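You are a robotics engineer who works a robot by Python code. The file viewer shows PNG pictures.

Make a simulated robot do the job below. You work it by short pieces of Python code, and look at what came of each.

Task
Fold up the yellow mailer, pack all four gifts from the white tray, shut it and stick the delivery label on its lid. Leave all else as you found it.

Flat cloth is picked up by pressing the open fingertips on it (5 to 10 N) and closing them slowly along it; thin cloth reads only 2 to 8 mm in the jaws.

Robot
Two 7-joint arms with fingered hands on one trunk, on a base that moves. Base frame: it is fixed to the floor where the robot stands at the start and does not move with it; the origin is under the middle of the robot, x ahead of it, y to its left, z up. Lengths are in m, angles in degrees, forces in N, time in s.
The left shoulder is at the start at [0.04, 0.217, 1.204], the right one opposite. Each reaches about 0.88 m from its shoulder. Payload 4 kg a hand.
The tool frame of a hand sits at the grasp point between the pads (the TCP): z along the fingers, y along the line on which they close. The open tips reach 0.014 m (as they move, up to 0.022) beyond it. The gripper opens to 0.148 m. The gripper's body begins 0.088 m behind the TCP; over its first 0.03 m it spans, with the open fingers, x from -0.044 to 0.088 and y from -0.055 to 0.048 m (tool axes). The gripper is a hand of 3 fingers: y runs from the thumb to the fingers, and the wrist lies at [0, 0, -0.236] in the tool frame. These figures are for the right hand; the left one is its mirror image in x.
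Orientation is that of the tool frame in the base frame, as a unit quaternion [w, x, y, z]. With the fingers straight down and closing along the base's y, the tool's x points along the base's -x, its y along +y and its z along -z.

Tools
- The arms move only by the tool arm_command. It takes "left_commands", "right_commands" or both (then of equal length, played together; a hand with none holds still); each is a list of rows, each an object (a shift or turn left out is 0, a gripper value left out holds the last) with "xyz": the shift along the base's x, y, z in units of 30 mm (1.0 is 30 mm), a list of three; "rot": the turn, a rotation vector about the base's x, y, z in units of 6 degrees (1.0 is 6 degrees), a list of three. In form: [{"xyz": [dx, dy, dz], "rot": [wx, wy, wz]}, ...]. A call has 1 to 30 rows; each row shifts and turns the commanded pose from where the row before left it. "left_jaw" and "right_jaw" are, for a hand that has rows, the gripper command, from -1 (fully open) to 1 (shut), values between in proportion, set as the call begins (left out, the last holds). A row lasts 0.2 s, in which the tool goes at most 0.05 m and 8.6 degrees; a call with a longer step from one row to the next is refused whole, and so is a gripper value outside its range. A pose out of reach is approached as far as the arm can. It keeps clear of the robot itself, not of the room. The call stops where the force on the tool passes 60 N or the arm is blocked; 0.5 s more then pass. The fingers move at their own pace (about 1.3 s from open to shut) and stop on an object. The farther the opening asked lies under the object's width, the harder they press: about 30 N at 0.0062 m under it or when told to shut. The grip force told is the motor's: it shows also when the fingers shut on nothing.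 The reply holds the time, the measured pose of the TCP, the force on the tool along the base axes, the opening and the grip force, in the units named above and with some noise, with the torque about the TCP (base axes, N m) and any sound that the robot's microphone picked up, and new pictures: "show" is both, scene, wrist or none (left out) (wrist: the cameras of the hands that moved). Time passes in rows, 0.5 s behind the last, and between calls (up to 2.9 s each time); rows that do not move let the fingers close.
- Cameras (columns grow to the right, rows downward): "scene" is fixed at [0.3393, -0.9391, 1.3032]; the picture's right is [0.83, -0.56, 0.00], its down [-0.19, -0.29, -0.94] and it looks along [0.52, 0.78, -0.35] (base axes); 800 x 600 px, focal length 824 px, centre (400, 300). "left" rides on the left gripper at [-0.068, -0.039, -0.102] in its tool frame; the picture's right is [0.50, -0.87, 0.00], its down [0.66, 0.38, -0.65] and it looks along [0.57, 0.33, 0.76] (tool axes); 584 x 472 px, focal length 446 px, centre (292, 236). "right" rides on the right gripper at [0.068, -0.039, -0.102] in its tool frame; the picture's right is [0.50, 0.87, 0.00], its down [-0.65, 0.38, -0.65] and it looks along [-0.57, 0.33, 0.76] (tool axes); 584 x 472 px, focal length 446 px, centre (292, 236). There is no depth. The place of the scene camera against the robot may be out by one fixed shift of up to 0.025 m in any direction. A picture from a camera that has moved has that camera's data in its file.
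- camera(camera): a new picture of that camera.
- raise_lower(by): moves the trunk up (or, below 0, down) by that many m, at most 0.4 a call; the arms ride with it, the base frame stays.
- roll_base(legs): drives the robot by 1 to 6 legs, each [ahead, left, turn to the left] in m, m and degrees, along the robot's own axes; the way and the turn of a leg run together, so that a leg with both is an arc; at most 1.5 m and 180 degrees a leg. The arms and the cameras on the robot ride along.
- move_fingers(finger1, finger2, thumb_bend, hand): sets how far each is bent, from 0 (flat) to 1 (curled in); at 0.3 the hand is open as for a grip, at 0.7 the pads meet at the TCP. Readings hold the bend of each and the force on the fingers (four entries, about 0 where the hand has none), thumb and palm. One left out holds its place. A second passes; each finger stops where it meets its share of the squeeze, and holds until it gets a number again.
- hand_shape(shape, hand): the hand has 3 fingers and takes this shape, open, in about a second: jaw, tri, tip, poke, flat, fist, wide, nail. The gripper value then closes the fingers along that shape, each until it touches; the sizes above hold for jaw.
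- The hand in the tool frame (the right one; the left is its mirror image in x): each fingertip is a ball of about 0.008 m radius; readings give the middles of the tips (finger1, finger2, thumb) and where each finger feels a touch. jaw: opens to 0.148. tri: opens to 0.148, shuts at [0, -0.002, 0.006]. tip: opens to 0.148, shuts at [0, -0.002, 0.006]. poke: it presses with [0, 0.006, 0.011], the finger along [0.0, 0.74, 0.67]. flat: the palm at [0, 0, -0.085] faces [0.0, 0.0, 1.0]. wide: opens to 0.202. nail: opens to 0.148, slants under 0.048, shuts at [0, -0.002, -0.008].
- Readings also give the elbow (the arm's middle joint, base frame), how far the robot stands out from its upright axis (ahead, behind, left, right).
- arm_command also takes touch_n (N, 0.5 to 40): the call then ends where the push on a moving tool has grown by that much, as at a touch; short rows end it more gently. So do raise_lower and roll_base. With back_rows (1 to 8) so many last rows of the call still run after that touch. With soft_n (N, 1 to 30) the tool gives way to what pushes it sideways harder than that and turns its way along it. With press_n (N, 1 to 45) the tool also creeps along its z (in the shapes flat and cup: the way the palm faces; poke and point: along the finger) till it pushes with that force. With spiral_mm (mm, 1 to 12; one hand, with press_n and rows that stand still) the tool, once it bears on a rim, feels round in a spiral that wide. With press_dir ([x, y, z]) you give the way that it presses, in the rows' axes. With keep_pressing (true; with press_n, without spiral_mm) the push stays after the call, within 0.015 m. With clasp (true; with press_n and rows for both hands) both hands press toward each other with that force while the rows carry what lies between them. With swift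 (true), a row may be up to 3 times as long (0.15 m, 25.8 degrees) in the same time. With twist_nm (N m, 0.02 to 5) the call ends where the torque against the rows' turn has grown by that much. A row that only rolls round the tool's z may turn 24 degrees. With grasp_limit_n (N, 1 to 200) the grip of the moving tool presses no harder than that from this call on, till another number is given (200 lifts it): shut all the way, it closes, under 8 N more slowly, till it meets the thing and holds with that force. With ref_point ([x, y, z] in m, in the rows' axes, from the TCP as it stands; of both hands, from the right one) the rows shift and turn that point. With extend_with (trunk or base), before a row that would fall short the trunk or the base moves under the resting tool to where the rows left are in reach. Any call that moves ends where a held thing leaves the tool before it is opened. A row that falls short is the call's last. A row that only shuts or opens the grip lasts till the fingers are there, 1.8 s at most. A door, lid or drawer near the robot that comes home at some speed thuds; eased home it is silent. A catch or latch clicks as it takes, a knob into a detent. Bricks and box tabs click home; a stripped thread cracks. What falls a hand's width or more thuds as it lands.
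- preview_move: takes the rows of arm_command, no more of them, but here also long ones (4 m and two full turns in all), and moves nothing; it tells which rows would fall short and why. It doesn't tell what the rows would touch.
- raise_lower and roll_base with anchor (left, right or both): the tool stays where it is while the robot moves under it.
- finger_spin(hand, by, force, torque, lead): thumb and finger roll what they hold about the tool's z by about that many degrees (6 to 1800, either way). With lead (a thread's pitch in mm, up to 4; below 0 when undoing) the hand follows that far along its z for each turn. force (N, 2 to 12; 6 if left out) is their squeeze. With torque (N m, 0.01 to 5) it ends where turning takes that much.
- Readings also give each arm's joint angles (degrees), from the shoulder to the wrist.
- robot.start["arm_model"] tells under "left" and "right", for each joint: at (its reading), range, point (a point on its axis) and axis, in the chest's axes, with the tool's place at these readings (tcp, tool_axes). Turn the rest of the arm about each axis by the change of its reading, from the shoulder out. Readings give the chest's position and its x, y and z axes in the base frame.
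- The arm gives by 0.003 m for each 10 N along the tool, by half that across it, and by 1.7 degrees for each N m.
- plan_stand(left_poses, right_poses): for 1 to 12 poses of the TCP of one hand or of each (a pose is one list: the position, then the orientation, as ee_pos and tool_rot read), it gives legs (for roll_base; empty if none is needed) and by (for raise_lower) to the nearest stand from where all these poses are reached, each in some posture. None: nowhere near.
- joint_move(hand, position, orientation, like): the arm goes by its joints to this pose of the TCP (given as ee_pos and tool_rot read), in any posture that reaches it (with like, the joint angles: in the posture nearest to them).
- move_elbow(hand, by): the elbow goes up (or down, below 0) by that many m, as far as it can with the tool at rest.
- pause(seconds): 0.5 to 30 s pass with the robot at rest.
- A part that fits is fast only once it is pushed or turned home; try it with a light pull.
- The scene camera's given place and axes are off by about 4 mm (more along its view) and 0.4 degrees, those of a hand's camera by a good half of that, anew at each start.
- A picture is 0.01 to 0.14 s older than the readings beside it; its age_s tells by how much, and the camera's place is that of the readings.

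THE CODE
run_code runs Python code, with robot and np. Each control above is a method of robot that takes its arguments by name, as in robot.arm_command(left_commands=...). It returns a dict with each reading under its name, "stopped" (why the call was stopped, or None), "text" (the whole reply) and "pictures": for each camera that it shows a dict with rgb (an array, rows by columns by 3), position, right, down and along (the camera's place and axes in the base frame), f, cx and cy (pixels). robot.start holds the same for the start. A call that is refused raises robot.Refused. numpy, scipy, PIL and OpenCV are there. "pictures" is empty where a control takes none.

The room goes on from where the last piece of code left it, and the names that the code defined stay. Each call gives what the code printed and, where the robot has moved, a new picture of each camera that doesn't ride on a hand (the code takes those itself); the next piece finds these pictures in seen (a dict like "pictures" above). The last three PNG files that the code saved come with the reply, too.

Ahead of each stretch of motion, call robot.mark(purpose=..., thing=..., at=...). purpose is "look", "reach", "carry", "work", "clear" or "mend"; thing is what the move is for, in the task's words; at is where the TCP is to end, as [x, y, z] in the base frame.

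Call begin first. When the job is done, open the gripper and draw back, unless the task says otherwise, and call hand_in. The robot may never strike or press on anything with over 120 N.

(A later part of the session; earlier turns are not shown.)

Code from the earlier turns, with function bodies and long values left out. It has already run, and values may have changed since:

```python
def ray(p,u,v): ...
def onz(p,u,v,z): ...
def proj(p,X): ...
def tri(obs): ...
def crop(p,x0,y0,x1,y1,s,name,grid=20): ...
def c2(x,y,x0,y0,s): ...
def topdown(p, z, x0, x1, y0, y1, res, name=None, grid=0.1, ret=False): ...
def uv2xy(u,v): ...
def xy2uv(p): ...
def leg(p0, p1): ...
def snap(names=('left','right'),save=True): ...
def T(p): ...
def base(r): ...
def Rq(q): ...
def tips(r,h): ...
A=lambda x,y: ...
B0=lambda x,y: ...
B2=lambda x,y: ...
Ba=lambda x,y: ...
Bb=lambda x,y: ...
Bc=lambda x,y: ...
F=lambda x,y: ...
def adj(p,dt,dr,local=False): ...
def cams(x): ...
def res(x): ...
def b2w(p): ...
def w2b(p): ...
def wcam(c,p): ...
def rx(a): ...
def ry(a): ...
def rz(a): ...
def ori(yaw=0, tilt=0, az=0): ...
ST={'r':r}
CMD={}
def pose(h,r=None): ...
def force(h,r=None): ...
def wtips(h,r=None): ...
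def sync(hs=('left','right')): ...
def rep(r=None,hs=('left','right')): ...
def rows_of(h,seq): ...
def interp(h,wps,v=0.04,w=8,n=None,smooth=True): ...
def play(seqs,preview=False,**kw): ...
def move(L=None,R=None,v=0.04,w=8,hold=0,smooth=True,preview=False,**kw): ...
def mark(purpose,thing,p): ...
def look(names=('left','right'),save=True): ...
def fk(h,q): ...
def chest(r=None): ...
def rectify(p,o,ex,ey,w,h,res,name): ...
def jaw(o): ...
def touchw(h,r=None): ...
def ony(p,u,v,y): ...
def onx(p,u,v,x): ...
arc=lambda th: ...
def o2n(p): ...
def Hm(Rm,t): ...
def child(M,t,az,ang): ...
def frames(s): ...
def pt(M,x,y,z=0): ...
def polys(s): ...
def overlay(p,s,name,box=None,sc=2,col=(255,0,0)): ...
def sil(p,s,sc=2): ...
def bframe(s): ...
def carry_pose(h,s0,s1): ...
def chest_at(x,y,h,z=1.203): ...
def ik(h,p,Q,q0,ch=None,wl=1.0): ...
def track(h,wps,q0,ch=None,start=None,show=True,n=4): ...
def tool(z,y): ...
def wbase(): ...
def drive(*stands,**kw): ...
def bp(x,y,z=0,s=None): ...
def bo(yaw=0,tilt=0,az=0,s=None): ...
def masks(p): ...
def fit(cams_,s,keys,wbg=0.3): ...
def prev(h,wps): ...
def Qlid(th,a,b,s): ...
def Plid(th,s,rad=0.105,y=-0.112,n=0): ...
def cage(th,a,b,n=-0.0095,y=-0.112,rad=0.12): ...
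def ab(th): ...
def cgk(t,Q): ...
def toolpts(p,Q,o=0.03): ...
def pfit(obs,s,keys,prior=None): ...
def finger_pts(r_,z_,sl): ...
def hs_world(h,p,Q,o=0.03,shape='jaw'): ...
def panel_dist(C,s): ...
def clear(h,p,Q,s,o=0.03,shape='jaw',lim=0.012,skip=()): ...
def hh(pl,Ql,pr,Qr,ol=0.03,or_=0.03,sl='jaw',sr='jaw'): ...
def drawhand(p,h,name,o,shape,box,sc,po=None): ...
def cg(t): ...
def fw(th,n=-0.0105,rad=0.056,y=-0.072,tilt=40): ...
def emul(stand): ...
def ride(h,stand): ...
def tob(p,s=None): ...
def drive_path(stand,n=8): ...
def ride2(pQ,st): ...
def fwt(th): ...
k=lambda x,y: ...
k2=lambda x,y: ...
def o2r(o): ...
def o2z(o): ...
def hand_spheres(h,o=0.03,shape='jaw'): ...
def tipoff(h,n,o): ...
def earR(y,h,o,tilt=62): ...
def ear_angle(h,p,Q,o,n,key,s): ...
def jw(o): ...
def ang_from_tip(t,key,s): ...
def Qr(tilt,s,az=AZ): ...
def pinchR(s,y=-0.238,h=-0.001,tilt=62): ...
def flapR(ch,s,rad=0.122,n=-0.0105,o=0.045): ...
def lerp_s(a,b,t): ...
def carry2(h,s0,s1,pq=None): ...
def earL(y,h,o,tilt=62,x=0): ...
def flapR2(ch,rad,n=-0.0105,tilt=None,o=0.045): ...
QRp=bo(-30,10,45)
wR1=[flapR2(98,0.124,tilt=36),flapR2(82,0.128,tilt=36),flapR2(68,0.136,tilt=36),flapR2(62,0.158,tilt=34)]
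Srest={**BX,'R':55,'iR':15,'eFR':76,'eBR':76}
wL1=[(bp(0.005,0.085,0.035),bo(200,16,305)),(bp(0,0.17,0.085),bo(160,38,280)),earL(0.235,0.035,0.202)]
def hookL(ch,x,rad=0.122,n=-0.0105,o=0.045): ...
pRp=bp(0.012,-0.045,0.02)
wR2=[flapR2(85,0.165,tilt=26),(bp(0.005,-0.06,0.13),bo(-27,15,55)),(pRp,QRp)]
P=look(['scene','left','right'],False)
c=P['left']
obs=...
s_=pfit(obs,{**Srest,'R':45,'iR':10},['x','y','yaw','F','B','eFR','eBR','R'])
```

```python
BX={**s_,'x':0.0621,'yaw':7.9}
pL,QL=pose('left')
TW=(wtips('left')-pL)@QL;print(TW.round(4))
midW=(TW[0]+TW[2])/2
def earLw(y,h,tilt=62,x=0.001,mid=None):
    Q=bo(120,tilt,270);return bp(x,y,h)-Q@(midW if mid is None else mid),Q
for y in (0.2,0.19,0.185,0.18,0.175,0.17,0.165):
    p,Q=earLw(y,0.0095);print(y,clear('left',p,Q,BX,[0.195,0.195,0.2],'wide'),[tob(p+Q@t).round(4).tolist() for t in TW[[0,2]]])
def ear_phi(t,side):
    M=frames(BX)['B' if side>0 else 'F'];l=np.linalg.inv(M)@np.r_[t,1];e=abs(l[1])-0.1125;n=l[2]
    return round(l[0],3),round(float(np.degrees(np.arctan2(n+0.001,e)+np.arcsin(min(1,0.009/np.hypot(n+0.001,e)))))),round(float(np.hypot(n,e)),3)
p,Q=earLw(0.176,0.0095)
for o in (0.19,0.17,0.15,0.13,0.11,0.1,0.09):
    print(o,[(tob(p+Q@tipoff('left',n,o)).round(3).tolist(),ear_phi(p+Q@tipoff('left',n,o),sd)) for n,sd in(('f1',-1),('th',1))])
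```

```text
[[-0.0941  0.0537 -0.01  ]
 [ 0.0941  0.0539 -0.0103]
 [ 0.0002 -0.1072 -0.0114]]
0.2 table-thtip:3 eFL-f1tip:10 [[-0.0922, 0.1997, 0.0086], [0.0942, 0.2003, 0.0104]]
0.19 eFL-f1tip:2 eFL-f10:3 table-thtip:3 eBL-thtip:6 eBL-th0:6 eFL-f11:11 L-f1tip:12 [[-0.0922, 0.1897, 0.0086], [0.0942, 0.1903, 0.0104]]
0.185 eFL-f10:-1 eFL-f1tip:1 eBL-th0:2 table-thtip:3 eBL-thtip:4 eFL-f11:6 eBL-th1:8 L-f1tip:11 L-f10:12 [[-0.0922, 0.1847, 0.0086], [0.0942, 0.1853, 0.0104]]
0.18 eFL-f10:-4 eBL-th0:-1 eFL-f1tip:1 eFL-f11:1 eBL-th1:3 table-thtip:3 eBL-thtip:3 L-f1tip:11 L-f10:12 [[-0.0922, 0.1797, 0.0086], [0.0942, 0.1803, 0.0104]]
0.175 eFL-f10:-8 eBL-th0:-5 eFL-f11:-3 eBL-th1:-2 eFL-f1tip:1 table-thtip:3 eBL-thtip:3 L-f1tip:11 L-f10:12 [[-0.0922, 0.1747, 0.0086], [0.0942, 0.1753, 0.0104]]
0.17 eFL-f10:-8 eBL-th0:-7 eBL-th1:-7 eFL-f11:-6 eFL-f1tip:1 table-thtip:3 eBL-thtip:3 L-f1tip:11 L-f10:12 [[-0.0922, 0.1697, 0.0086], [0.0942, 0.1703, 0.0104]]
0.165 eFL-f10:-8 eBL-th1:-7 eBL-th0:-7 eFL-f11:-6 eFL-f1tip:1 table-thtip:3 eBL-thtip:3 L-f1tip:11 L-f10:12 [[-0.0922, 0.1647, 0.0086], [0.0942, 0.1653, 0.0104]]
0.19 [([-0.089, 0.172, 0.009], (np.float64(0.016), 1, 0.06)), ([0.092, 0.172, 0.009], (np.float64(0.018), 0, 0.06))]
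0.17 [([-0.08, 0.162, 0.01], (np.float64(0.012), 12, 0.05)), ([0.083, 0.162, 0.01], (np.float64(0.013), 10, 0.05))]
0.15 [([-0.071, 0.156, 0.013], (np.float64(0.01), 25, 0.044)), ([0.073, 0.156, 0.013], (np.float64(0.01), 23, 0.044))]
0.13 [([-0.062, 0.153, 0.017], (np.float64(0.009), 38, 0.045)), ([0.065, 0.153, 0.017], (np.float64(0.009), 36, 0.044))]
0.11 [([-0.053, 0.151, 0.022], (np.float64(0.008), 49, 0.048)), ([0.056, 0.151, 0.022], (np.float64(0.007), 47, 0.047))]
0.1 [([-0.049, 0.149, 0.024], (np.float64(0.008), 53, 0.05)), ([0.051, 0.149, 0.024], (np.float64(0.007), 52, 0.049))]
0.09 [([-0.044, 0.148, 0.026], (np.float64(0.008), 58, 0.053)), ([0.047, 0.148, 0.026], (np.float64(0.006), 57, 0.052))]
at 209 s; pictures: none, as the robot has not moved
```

```python
p1,Q1=earLw(0.205,0.012,x=0.0005);p2,_=earLw(0.182,0.0098,x=0.0005)
mark('reach','left ears of the yellow mailer',p2)
r=move(L=[(p1,Q1),(p2,Q1)],v=0.015)
rep(hs=('left',));print([tob(t).round(4) for t in wtips('left')])
p3=p2+[0,0,0.012]
mark('work','left ears of the yellow mailer',p3)
r=play({'left':[(p2+[0,0,0.002],Q1),(p2+[0,0,0.006],Q1),(p2+[0,0,0.01],Q1),(p3,Q1),(p3,Q1)]},left_jaw=jw(0.10),grasp_limit_n=20)
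rep();print([tob(t).round(4) for t in wtips('left')],[ear_phi(wtips('left')[i],sd) for i,sd in((0,-1),(2,1))])
P=look(['scene','left'],True)
```

```text
L p [0.044  0.3421 0.9339] z [ 0.13 -0.87 -0.47] y [-0.83 -0.36  0.44] F [-0.3  0.  -0.2] M [0.   0.   0.02] open 0.2016 grip 0.2 wide [0.04, 0.05, 0.0] ff [0.1, 0.0, 0.0, 0.0, 0.0, 0.0]
   tips [[-0.0555, 0.3652, 0.8896], [0.049, 0.3021, 1.0361], [0.1322, 0.3933, 0.8932]] elbow [-0.231  0.661  1.124] q [53.9, 52.0, -72.1, 80.8, -59.6, 56.9, 19.6]
t | 210.8 | chest | [-0.501  0.188  1.261] | right_still pressing with: 24 | right_touch: [-, -, [0.0022, -0.0029, 0.0099]] | left joints allow a turn about the tool's z of: [190.0, -200.0]
[array([-0.0932,  0.1841,  0.0076]), array([0.0016, 0.1072, 0.1541]), array([0.0966, 0.1861, 0.0112])]
L p [0.0458 0.3422 0.9442] z [ 0.13 -0.87 -0.47] y [-0.83 -0.36  0.44] F [0.1 1.1 0.6] M [ 0.07 -0.03 -0.03] open 0.1704 grip 19.4 wide [0.06, 0.42, 0.07] ff [0.9, 0.0, 0.1, 0.1, 0.7, 0.0]
   tips [[-0.0522, 0.364, 0.9009], [0.0501, 0.3096, 0.9942], [0.1271, 0.3836, 0.9043]] elbow [-0.232  0.663  1.131] q [55.1, 52.6, -72.2, 81.7, -60.0, 57.2, 21.0]
R p [0.0823 0.1444 0.8986] z [ 0.1   0.14 -0.99] y [0.35 0.92 0.16] F [-5.4 -5.  24. ] M [-0.08  0.19  0.02] open 0.0 grip 15.4 wide [0.7, 0.7, 0.7] ff [0.0, 0.1, 0.1, 0.0, 35.0, 0.1]
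   tips [[0.0793, 0.1506, 0.8916], [0.0897, 0.1472, 0.8925], [0.0812, 0.1403, 0.8921]] elbow [-0.131 -0.092  1.156] q [72.4, 11.5, -82.8, 68.7, 100.1, -92.3, 12.0]
t | 212.4 | chest | [-0.5    0.188  1.261] | left_touch: [[-0.0849, 0.0524, -0.0116], -, [0.0007, -0.0922, -0.0123]] | right_still pressing with: 24 | right_touch: [-, -, [0.0021, -0.0027, 0.0099]] | left joints allow a turn about the tool's z of: [190.0, -200.0]
[array([-0.0901,  0.1824,  0.0189]), array([0.0038, 0.1145, 0.1122]), array([0.0902, 0.1772, 0.0223])] [(np.float64(0.024), 4, 0.07), (np.float64(0.028), 8, 0.065)]
at 213 s; pictures: scene, scene.png, left.png
```

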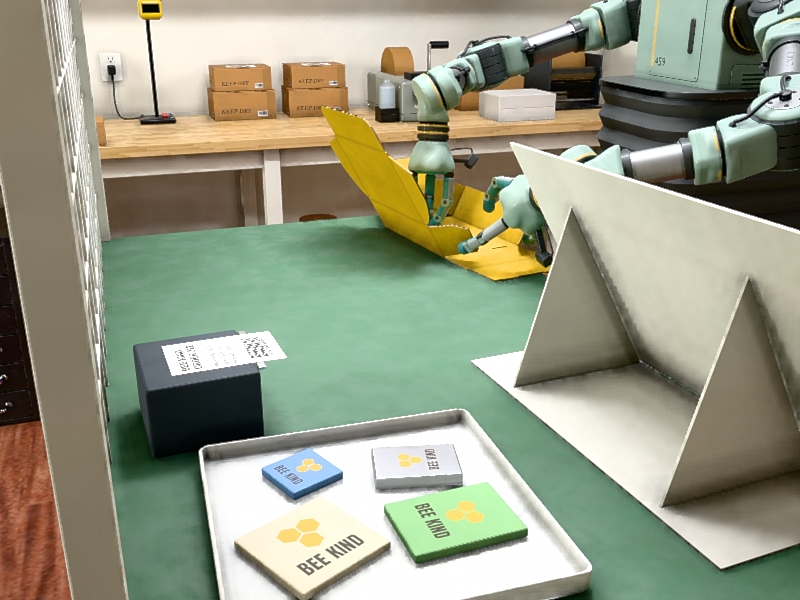

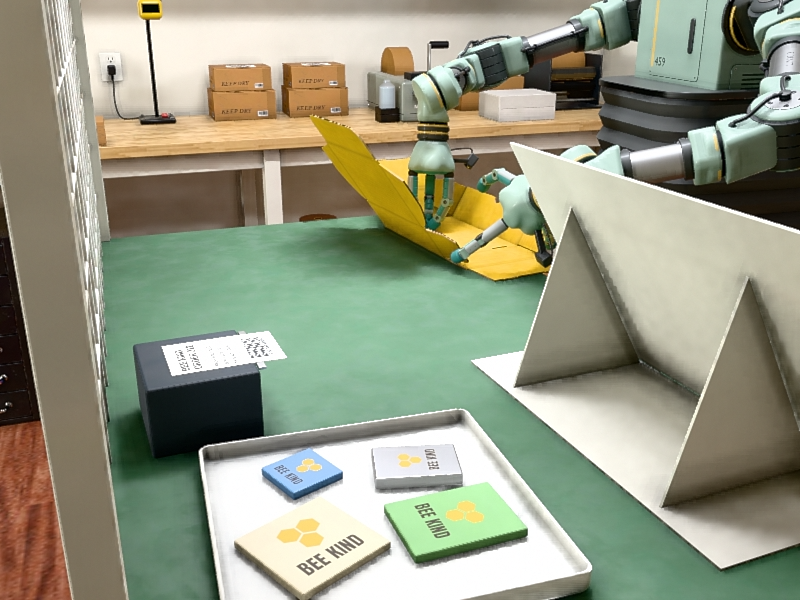

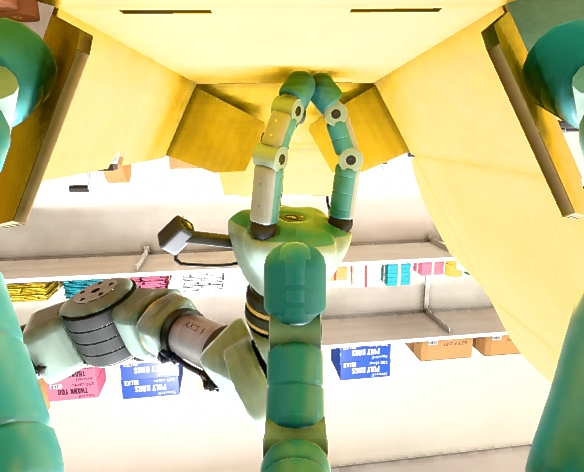

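```python
def now(show=True):
    r=robot.camera(camera='scene')
    if 'left_ee_pos' in r: ST['r']=r
    else: print(r['text'][:600])
    if show: rep()
now()
print([tob(t).round(4) for t in wtips('left')],[ear_phi(wtips('left')[i],sd) for i,sd in((0,-1),(2,1))])
P=look(['scene','left'],True)
crop(P['scene'],300,90,580,310,3.5,'a.png')
```

```text
taken
L p [0.0458 0.3422 0.9442] z [ 0.13 -0.87 -0.47] y [-0.83 -0.36  0.44] F [0.1 1.1 0.6] M [ 0.07 -0.03 -0.03] open 0.1704 grip 19.4 wide [0.06, 0.42, 0.07] ff [0.9, 0.0, 0.1, 0.1, 0.7, 0.0]
   tips [[-0.0522, 0.364, 0.9009], [0.0501, 0.3096, 0.9942], [0.1271, 0.3836, 0.9043]] elbow [-0.232  0.663  1.131] q [55.1, 52.6, -72.2, 81.7, -60.0, 57.2, 21.0]
R p [0.0823 0.1444 0.8986] z [ 0.1   0.14 -0.99] y [0.35 0.92 0.16] F [-5.4 -5.  24. ] M [-0.08  0.19  0.02] open 0.0 grip 15.4 wide [0.7, 0.7, 0.7] ff [0.0, 0.1, 0.1, 0.0, 35.0, 0.1]
   tips [[0.0793, 0.1506, 0.8916], [0.0897, 0.1472, 0.8925], [0.0812, 0.1403, 0.8921]] elbow [-0.131 -0.092  1.156] q [72.4, 11.5, -82.8, 68.7, 100.1, -92.3, 12.0]
t | 212.4 | chest | [-0.5    0.188  1.261] | left_touch: [[-0.0849, 0.0524, -0.0116], -, [0.0007, -0.0922, -0.0123]] | right_still pressing with: 24 | right_touch: [-, -, [0.0021, -0.0027, 0.0099]] | left joints allow a turn about the tool's z of: [190.0, -200.0]
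[array([-0.0901,  0.1824,  0.0189]), array([0.0038, 0.1145, 0.1122]), array([0.0902, 0.1772, 0.0223])] [(np.float64(0.024), 4, 0.07), (np.float64(0.028), 8, 0.065)]
at 214 s; pictures: scene.png, left.png, a.png
```

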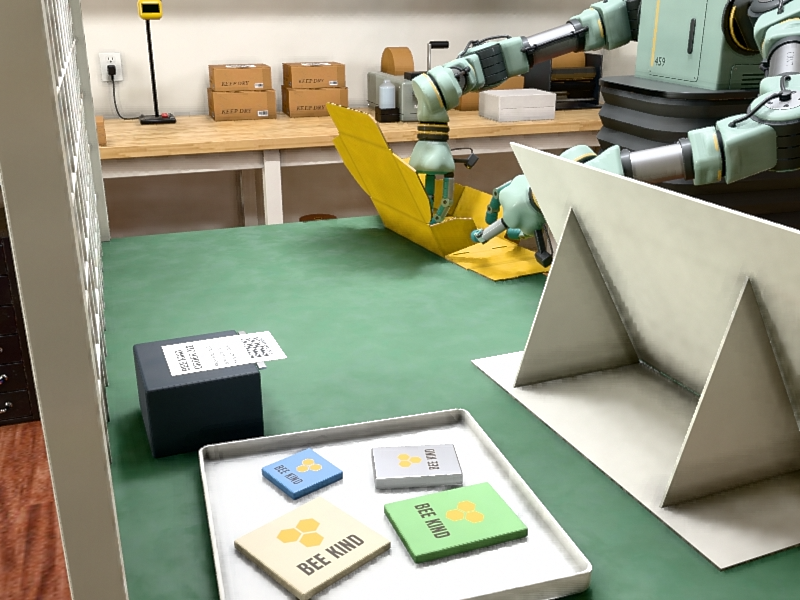

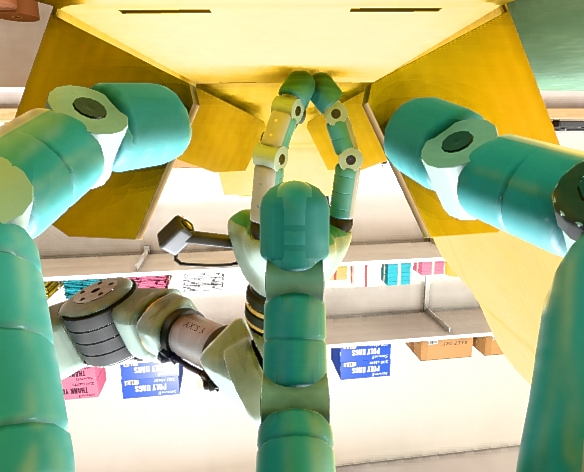

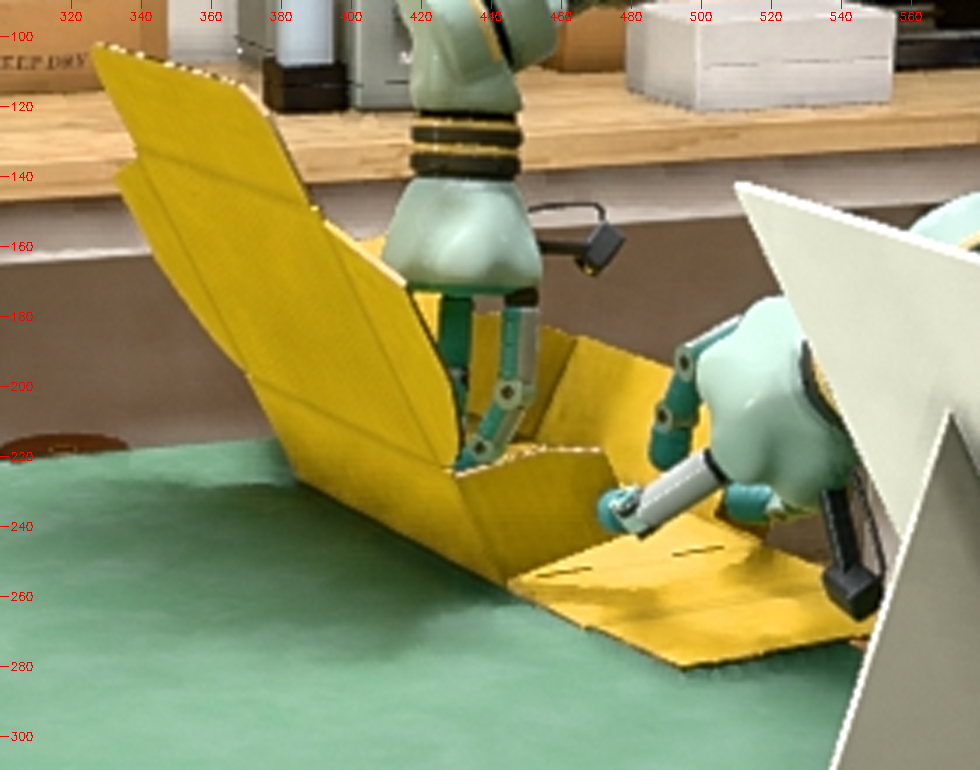

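```python
def now(t=0.5,hs=('left','right')):
    ST['r']=robot.pause(seconds=t);rep(hs=hs)
now()
P=look(['scene','left'],True)
c=P['left']
print([tob(t).round(4) for t in wtips('left')],[ear_phi(wtips('left')[i],sd) for i,sd in((0,-1),(2,1))])
```

```text
L p [0.0458 0.3424 0.9443] z [ 0.13 -0.87 -0.47] y [-0.83 -0.36  0.44] F [ 0.5  1.2 -0.4] M [ 0.01 -0.05 -0.01] open 0.0457 grip 1.2 wide [0.52, 0.72, 0.54] ff [0.6, 0.1, 0.0, 0.0, 0.7, 0.0]
   tips [[0.0095, 0.3423, 0.9225], [0.048, 0.3364, 0.9447], [0.077, 0.3504, 0.9248]] elbow [-0.232  0.663  1.131] q [55.1, 52.6, -72.2, 81.8, -60.0, 57.1, 21.0]
R p [0.0823 0.1444 0.8986] z [ 0.1   0.14 -0.99] y [0.35 0.92 0.16] F [-5.1 -4.1 22.9] M [-0.03  0.17  0.  ] open 0.0 grip 15.6 wide [0.7, 0.7, 0.7] ff [0.0, 0.0, 0.0, 0.1, 35.1, 0.1]
   tips [[0.0793, 0.1506, 0.8916], [0.0897, 0.1472, 0.8925], [0.0812, 0.1403, 0.8921]] elbow [-0.131 -0.092  1.156] q [72.3, 11.5, -82.8, 68.7, 100.1, -92.3, 12.0]
t | 214.5 | chest | [-0.5    0.188  1.261] | left_mean force: [-0.76, -0.99, -0.36] | left_touch: [[-0.0331, 0.0236, 0.0127], -, [0.0017, -0.0326, 0.0105]] | right_mean force: [6.21, 3.02, 23.84] | right_still pressing with: 24 | right_touch: [-, -, [0.0014, -0.0029, 0.01]]
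[array([-0.0319,  0.1525,  0.0405]), array([0.0054, 0.1413, 0.0627]), array([0.036 , 0.1512, 0.0428])] [(np.float64(0.014), 63, 0.069), (np.float64(0.014), 63, 0.068)]
at 214 s; pictures: scene, scene.png, left.png
```

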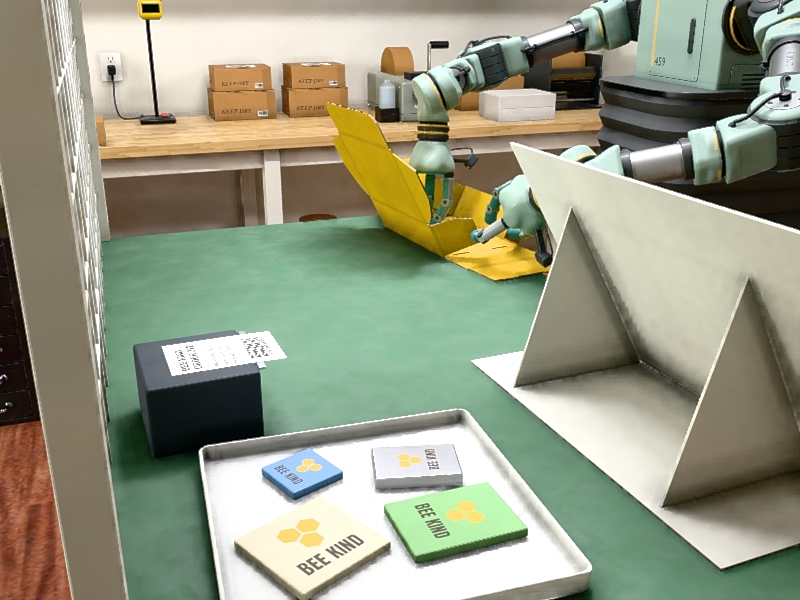

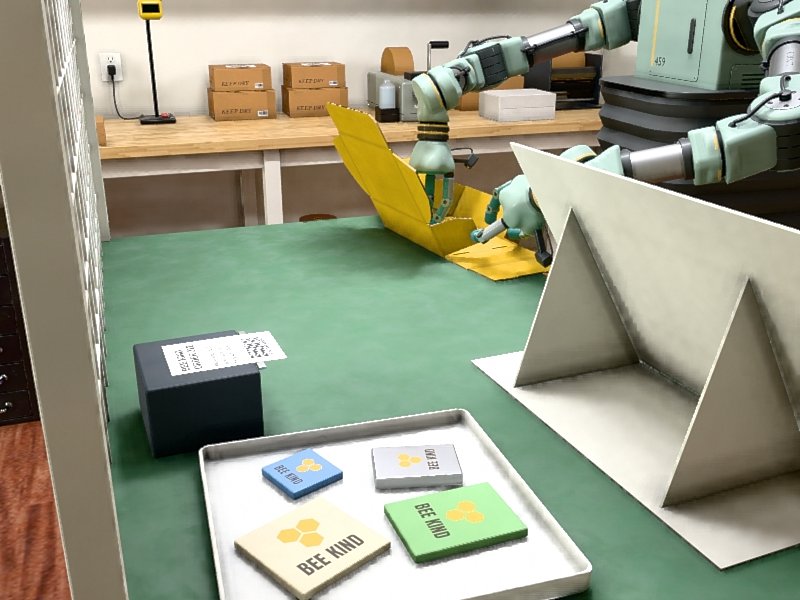

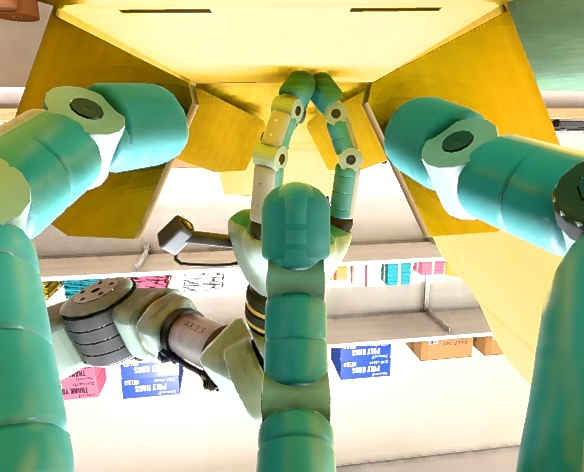

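```python
sync(['left'])
def earL(y,h,o,tilt=62,x=-0.001):
    Q=bo(120,tilt,270);return bp(x,y,h)-Q@(tipoff('left','f1',o)+tipoff('left','th',o))/2,Q
print(tob(CMD['left'][0]),tob(earL(0.15,0.035,0.10)[0]))
wps=[earL(0.125,0.037,0.10),earL(0.088,0.036,0.10)]
print(hh(*wps[-1],*pose('right'),0.1,0.0))
mark('work','left ears of the yellow mailer',wps[-1][0])
r=move(L=wps,v=0.012,left_jaw=jw(0.10))
rep();print([tob(t).round(4) for t in wtips('left')],[ear_phi(wtips('left')[i],sd) for i,sd in((0,-1),(2,1))])
P=look(['scene','left'],False)
s2={**BX,'eFL':132,'eBL':132}
overlay(P['scene'],s2,'a.png',(280,80,600,320),3)
overlay(P['left'],s2,'c.png',None,1.5)
```

```text
[0.0041 0.1475 0.0623] [-0.001   0.1417  0.0633]
f2tip-palm:59
L p [0.0491 0.2738 0.9495] z [ 0.12 -0.87 -0.47] y [-0.83 -0.35  0.44] F [-0.3  1.9  1.7] M [0.04 0.03 0.  ] open 0.0962 grip 1.0 wide [0.44, 0.44, 0.44] ff [0.9, 0.1, 0.0, 0.1, 0.8, 0.0]
   tips [[0.0002, 0.2753, 0.9218], [0.0542, 0.2413, 0.9962], [0.0977, 0.2883, 0.9224]] elbow [-0.205  0.633  1.127] q [57.8, 46.6, -75.2, 85.1, -64.2, 49.6, 32.6]
R p [0.0823 0.1444 0.8986] z [ 0.1   0.14 -0.99] y [0.35 0.92 0.16] F [-5.5 -4.1 23.3] M [-0.06  0.23  0.02] open 0.0 grip 15.0 wide [0.7, 0.7, 0.7] ff [0.0, 0.0, 0.0, 0.0, 34.8, 0.0]
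   tips [[0.0793, 0.1506, 0.8916], [0.0897, 0.1472, 0.8925], [0.0812, 0.1403, 0.8921]] elbow [-0.131 -0.092  1.156] q [72.3, 11.5, -82.8, 68.7, 100.1, -92.3, 12.0]
t | 216.4 | chest | [-0.5    0.188  1.261] | left_touch: [[-0.047, 0.0322, 0.0153], -, [0.0052, -0.0626, 0.0143]] | right_still pressing with: 24 | right_touch: [-, -, [0.0015, -0.0034, 0.0096]] | left joints allow a turn about the tool's z of: [200.0, -200.0]
[array([-0.0504,  0.0873,  0.0398]), array([-0.0016,  0.0463,  0.1142]), array([0.048 , 0.0868, 0.0404])] [(np.float64(0.023), 132, 0.048), (np.float64(0.018), 129, 0.051)]
at 216 s; pictures: scene, a.png, c.png
```

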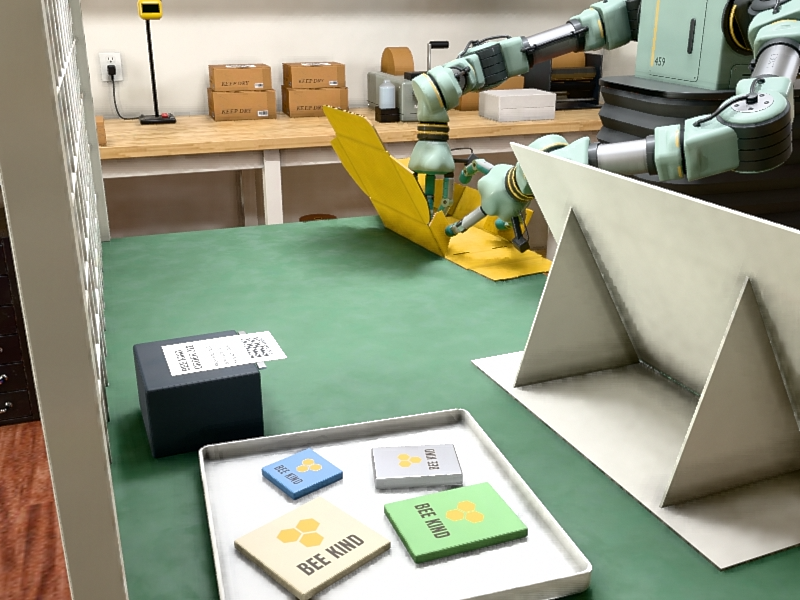

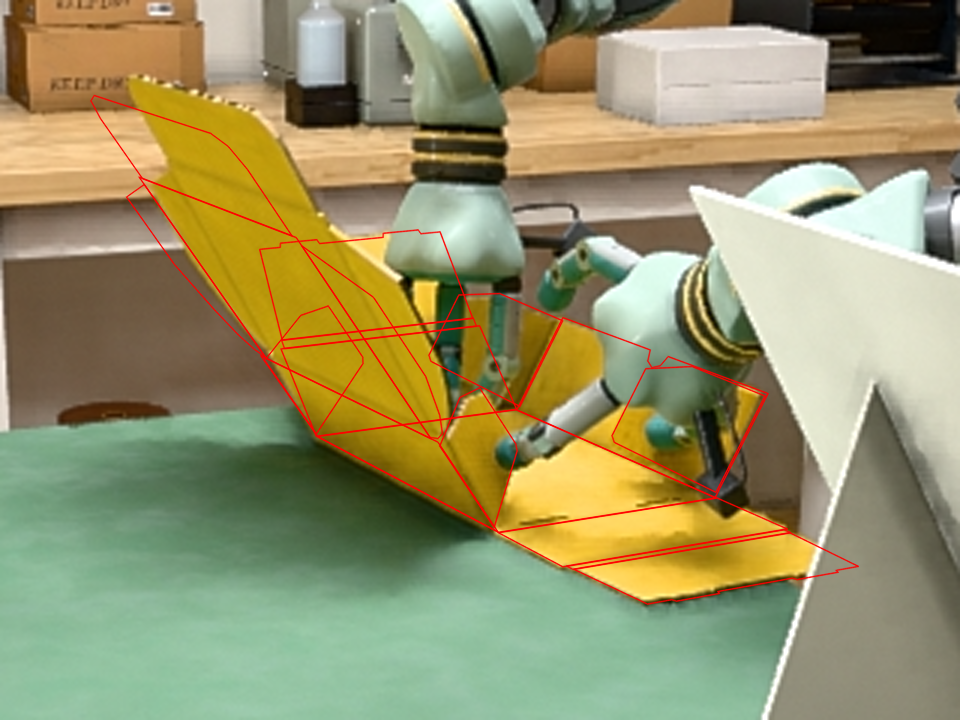

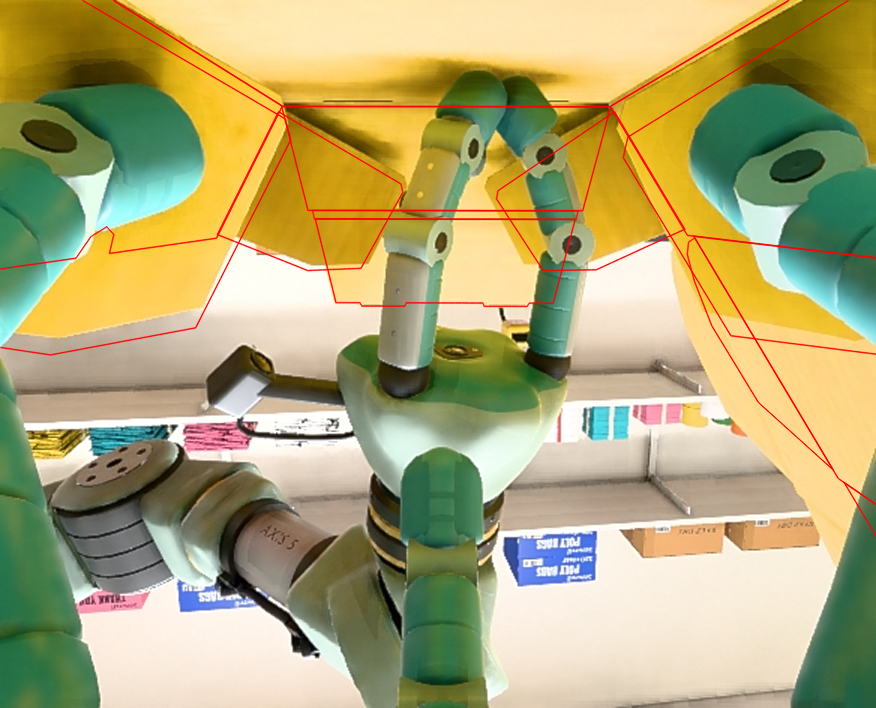

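```python
def hookL(ch,x,rad=0.122,n=-0.0105,o=0.045,tilt=None):
    az=np.interp(ch,[0,20,60,112],[305,305,295,290]);Q=bo(az-210,tilt or np.interp(ch,[0,60,112],[60,48,36]),az)
    return pt(frames({**BX,'L':ch})['L'],rad,-x,n)-Q@tipoff('left','f1',o),Q
S4={**BX,'eFL':68,'eBL':68,'B':58}
wA=[earL(0.185,0.04,0.096)]
wB=[hookL(0,-0.085,0.14,0.018),hookL(0,-0.088,0.138,-0.012),hookL(0,-0.075,0.13,-0.02),hookL(0,-0.055,0.123,-0.018)]
chs=[0,3,9,17,26,35,44,53,62,71,80,89,97,104,110,114]
wC=[hookL(c_,np.interp(c_,[0,12,60,114],[-0.055,-0.055,-0.02,-0.008])) for c_ in chs]
for p,Q in interp('left',wA+wB,0.02): print(tob(p).round(3),clear('left',p,Q,S4,0.045))
for c_,(p,Q) in zip(chs,wC): print(c_,clear('left',p,Q,{**S4,'L':c_,'eFL':max(68,c_),'eBL':max(68,c_)},0.045),hh(p,Q,*pose('right'),0.045,0))
prev('left',wA+wB+wC)
_=track('left',wA+wB+wC[::3],ST['r']['left_joint angles'])
```

```text
[-0.001  0.09   0.065] eFL-f11:-7 eBL-th2:-7 eBL-th1:-6 eFL-f12:-5
[-0.001  0.109  0.065] eBL-th1:-9 eFL-f11:-9 eFL-f10:4 eBL-th0:5 eBL-th2:12
[-0.001  0.129  0.066] eFL-f10:-7 eBL-th0:-6 eFL-f1tip:-1 eBL-thtip:0 eBL-th1:0 eFL-f11:1
[-0.001  0.149  0.067] eFL-f1tip:2 eBL-thtip:3 eBL-th0:8 eFL-f10:8
[-0.001  0.169  0.067] 
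[-0.008  0.183  0.066] 
[-0.02   0.194  0.063] 
[-0.031  0.204  0.06 ] 
[-0.043  0.215  0.057] 
[-0.055  0.225  0.054] 
[-0.067  0.236  0.051] 
[-0.079  0.246  0.048] 
[-0.081  0.245  0.028] iL-f1tip:11
[-0.075  0.241  0.014] iL-f1tip:11
[-0.058  0.233  0.011] iL-f1tip:9 iL-f10:10
[-0.049  0.23   0.012] iL-f1tip:8 iL-f10:9 iL-f11:10
0 iL-f1tip:0 iL-f10:2 iL-f11:3 f2tip-f12:221
3 iL-f1tip:1 iL-f10:2 iL-f11:4 f2tip-f12:220
9 iL-f1tip:0 iL-f10:2 iL-f11:5 f2tip-f12:219
17 iL-f1tip:1 iL-f10:3 iL-f11:7 f2tip-f12:214
26 iL-f1tip:0 iL-f10:4 iL-f11:9 f2tip-palm:208
35 iL-f1tip:0 iL-f10:4 iL-f11:11 f2tip-palm:196
44 iL-f1tip:1 iL-f10:5 f2tip-palm:183
53 iL-f1tip:1 iL-f10:5 f2tip-palm:168
62 iL-f1tip:0 iL-f10:6 f2tip-palm:152
71 iL-f1tip:1 iL-f10:6 iL-th0:11 iL-thtip:11 f2tip-palm:135
80 iL-f1tip:1 iL-f10:7 iL-thtip:8 iL-th0:9 f2tip-palm:117
89 iL-f1tip:0 iL-thtip:6 iL-f10:7 iL-th0:8 f2tip-palm:98
97 iL-f1tip:1 iL-thtip:5 iL-f10:7 iL-th0:8 f2tip-palm:81
104 iL-f1tip:1 iL-thtip:5 iL-f10:7 iL-th0:8 f2tip-palm:65
110 iL-f1tip:0 iL-thtip:5 iL-f10:7 iL-th0:9 f2tip-palm:52
114 iL-f1tip:0 iL-thtip:5 iL-f10:7 iL-th0:9 f2tip-palm:43
every row is in reach
left fingertips at the last pose, as now bent (base frame): [[1.221, 0.136, 0.984], [1.253, 0.214, 1.033], [1.158, 0.191, 1.033]]
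l [0.037 0.371 0.949] err 0.0 q [ 55.  55. -71.  80. -59.  62.  17.] elb [-0.24  0.67  1.14] wr [0.01 0.58 1.06]
l [-0.05   0.429  0.93 ] err 0.0 q [  14.   75.  -48.  119. -119.   12.   52.] elb [-0.39  0.75  1.15] wr [-0.19  0.58  1.05]
l [-0.053  0.427  0.9  ] err 0.0 q [  11.   72.  -47.  116. -117.   11.   47.] elb [-0.39  0.74  1.13] wr [-0.19  0.58  1.02]
l [-0.039  0.421  0.892] err 0.0 q [  13.   69.  -47.  113. -114.   13.   41.] elb [-0.38  0.73  1.12] wr [-0.18  0.57  1.01]
l [-0.018  0.416  0.894] err 0.0 q [  17.   66.  -48.  111. -110.   16.   37.] elb [-0.37  0.72  1.11] wr [-0.16  0.57  1.01]
l [-0.018  0.415  0.901] err 0.0 q [  17.   66.  -47.  112. -112.   17.   38.] elb [-0.37  0.72  1.11] wr [-0.16  0.56  1.02]
l [-0.013  0.412  0.937] err 0.0 q [  20.   68.  -43.  117. -120.   29.   46.] elb [-0.36  0.73  1.12] wr [-0.15  0.56  1.07]
l [0.011 0.388 0.987] err 0.0 q [  37.   65.  -47.  116. -116.   49.   37.] elb [-0.31  0.72  1.13] wr [-0.1   0.53  1.13]
l [0.031 0.342 1.02 ] err 0.0 q [  54.   57.  -55.  113. -119.   64.   35.] elb [-0.25  0.68  1.14] wr [-0.06  0.48  1.19]
l [0.045 0.286 1.029] err 0.0 q [  66.   47.  -65.  109. -123.   73.   39.] elb [-0.19  0.64  1.16] wr [-0.03  0.42  1.21]
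l [0.054 0.25  1.021] err 0.0 q [  72.   41.  -73.  105. -123.   73.   41.] elb [-0.16  0.61  1.18] wr [-0.01  0.37  1.21]
at 216 s; pictures: scene
```

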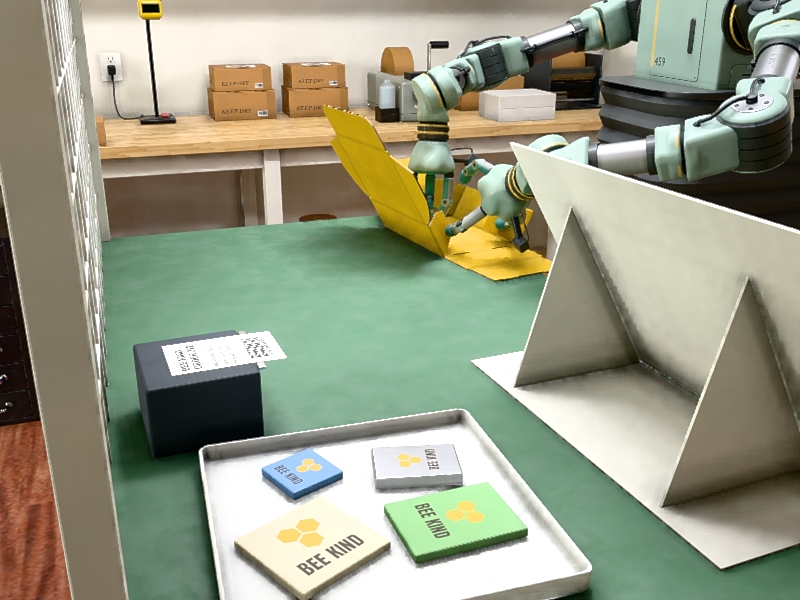

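```python
mark('clear','left ears of the yellow mailer',wA[-1][0])
r=move(L=wA,v=0.025)
mark('reach','left side flap of the yellow mailer',wB[-1][0])
r=move(L=wB,v=0.022,left_jaw=jw(0.045))
rep();print([tob(t).round(4) for t in wtips('left')])
P=look(['scene','left'],False)
overlay(P['scene'],S4,'a.png',(280,80,600,320),3)
overlay(P['left'],S4,'c.png',None,1.5)
```

```text
L p [-0.0204  0.415   0.8933] z [ 0.6  -0.63 -0.5 ] y [-0.8  -0.41 -0.43] F [-0.3 -0.2 -0.3] M [ 0.02 -0.04  0.03] open 0.0458 grip 0.0 wide [0.58, 0.58, 0.58] ff [0.1, 0.0, 0.0, 0.0, 0.0, 0.0]
   tips [[-0.0267, 0.4228, 0.8631], [-0.0312, 0.3891, 0.9035], [0.0069, 0.4231, 0.9036]] elbow [-0.351  0.73   1.133] q [28.9, 69.8, -65.3, 112.0, -128.4, 7.8, 62.9]
R p [0.0824 0.1445 0.8985] z [ 0.1   0.13 -0.99] y [0.35 0.92 0.16] F [-5.2 -5.1 23.2] M [-0.06  0.2   0.02] open 0.0 grip 15.2 wide [0.7, 0.7, 0.7] ff [0.0, 0.1, 0.0, 0.0, 35.0, 0.1]
   tips [[0.0803, 0.1504, 0.8924], [0.0898, 0.1473, 0.8924], [0.0813, 0.1404, 0.892]] elbow [-0.131 -0.092  1.156] q [72.3, 11.5, -82.7, 68.5, 100.1, -92.3, 11.8]
t | 220.7 | chest | [-0.502  0.189  1.262] | right_still pressing with: 24 | right_touch: [-, -, [0.0023, -0.0033, 0.0091]] | left joints allow a turn about the tool's z of: [270.0, -210.0]
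[array([-0.0567,  0.2372, -0.0189]), array([-0.0659,  0.2044,  0.0215]), array([-0.0234,  0.2329,  0.0216])]
at 221 s; pictures: scene, a.png, c.png
```

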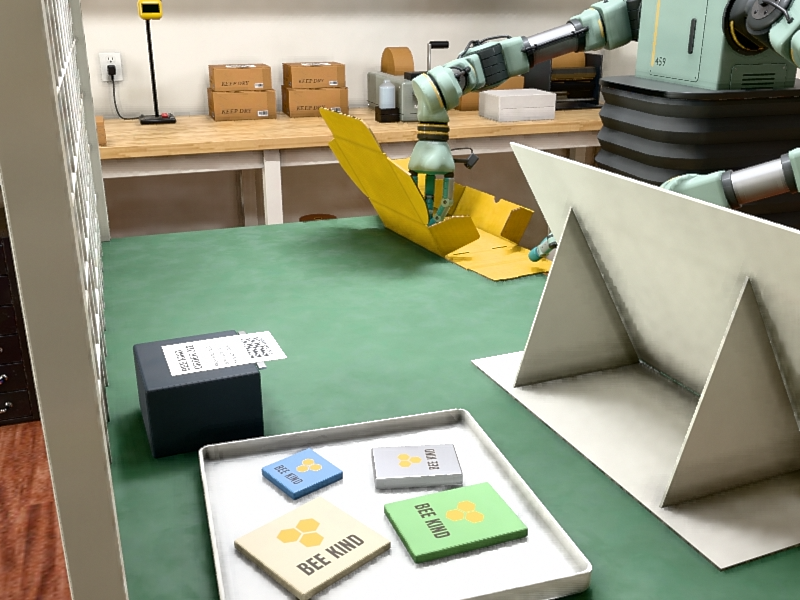

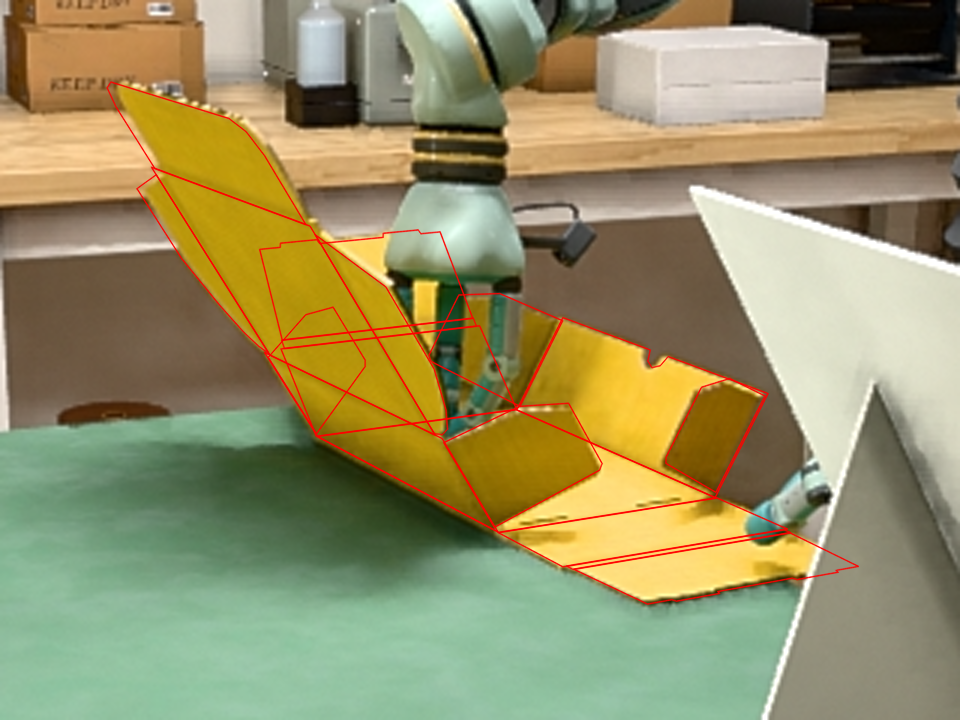

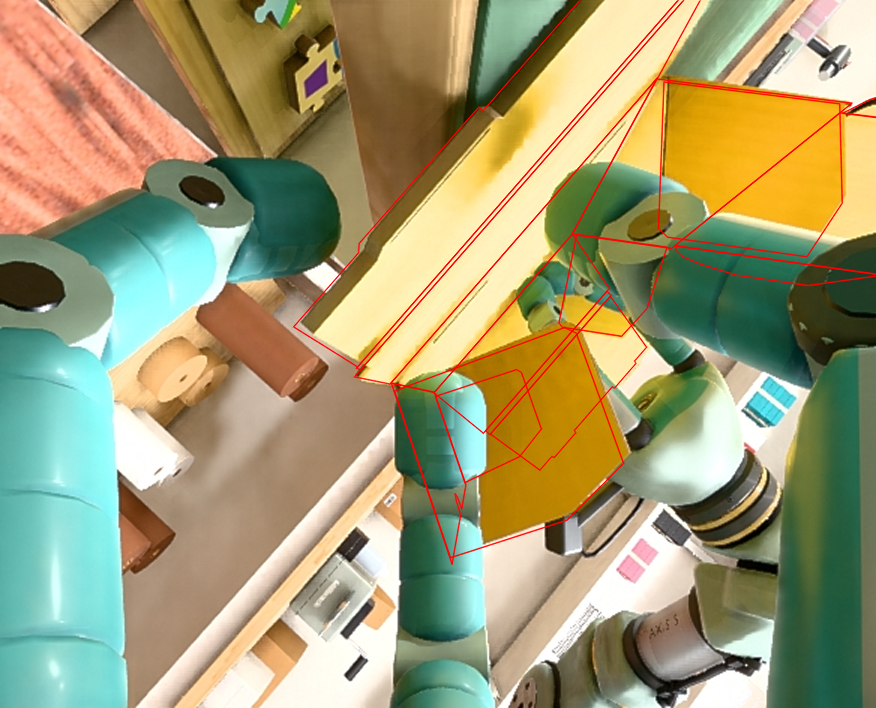

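```python
BX={**S4,'B':58.5}
mark('work','left side wall of the yellow mailer',wC[-1][0])
r=play({'left':wC})
rep();print([tob(t).round(4) for t in wtips('left')])
P=look(['scene','left','right'],False)
s2={**BX,'L':100,'iL':32,'eFL':100,'eBL':100}
overlay(P['scene'],s2,'a.png',(280,80,600,320),3)
overlay(P['left'],s2,'c.png',None,1.5)
overlay(P['right'],s2,'b.png',None,1.5)
```

```text
L p [0.0533 0.2499 1.0211] z [ 0.27 -0.51 -0.81] y [-0.96 -0.04 -0.29] F [-0.8  2.3  2.4] M [ 0.1   0.05 -0.05] open 0.0463 grip 0.0 wide [0.57, 0.58, 0.58] ff [2.9, 0.0, 0.0, 0.0, 0.0, 0.0]
   tips [[0.0439, 0.2695, 0.9979], [0.0374, 0.225, 1.0256], [0.0832, 0.2476, 1.0252]] elbow [-0.156  0.612  1.201] q [77.1, 42.4, -80.5, 105.9, -120.2, 67.8, 45.5]
R p [0.0825 0.1445 0.8985] z [ 0.1   0.13 -0.99] y [0.35 0.92 0.16] F [-4.6 -3.7 21.9] M [-0.09  0.18  0.01] open 0.0 grip 14.3 wide [0.7, 0.7, 0.7] ff [0.0, 0.1, 0.0, 0.1, 35.2, 0.0]
   tips [[0.0804, 0.1504, 0.8924], [0.0899, 0.1473, 0.8924], [0.0813, 0.1405, 0.892]] elbow [-0.131 -0.092  1.156] q [72.4, 11.6, -82.8, 68.8, 100.1, -92.3, 12.1]
t | 224.4 | chest | [-0.501  0.189  1.261] | left_touch: [[-0.0241, 0.0187, 0.0153], -, -] | right_still pressing with: 24 | right_touch: [-, -, [0.0023, -0.0028, 0.0099]] | left joints allow a turn about the tool's z of: [230.0, -160.0]
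[array([-0.0078,  0.0756,  0.1159]), array([-0.0204,  0.0324,  0.1436]), array([0.0281, 0.0485, 0.1432])]
at 224 s; pictures: scene, a.png, c.png, b.png
```

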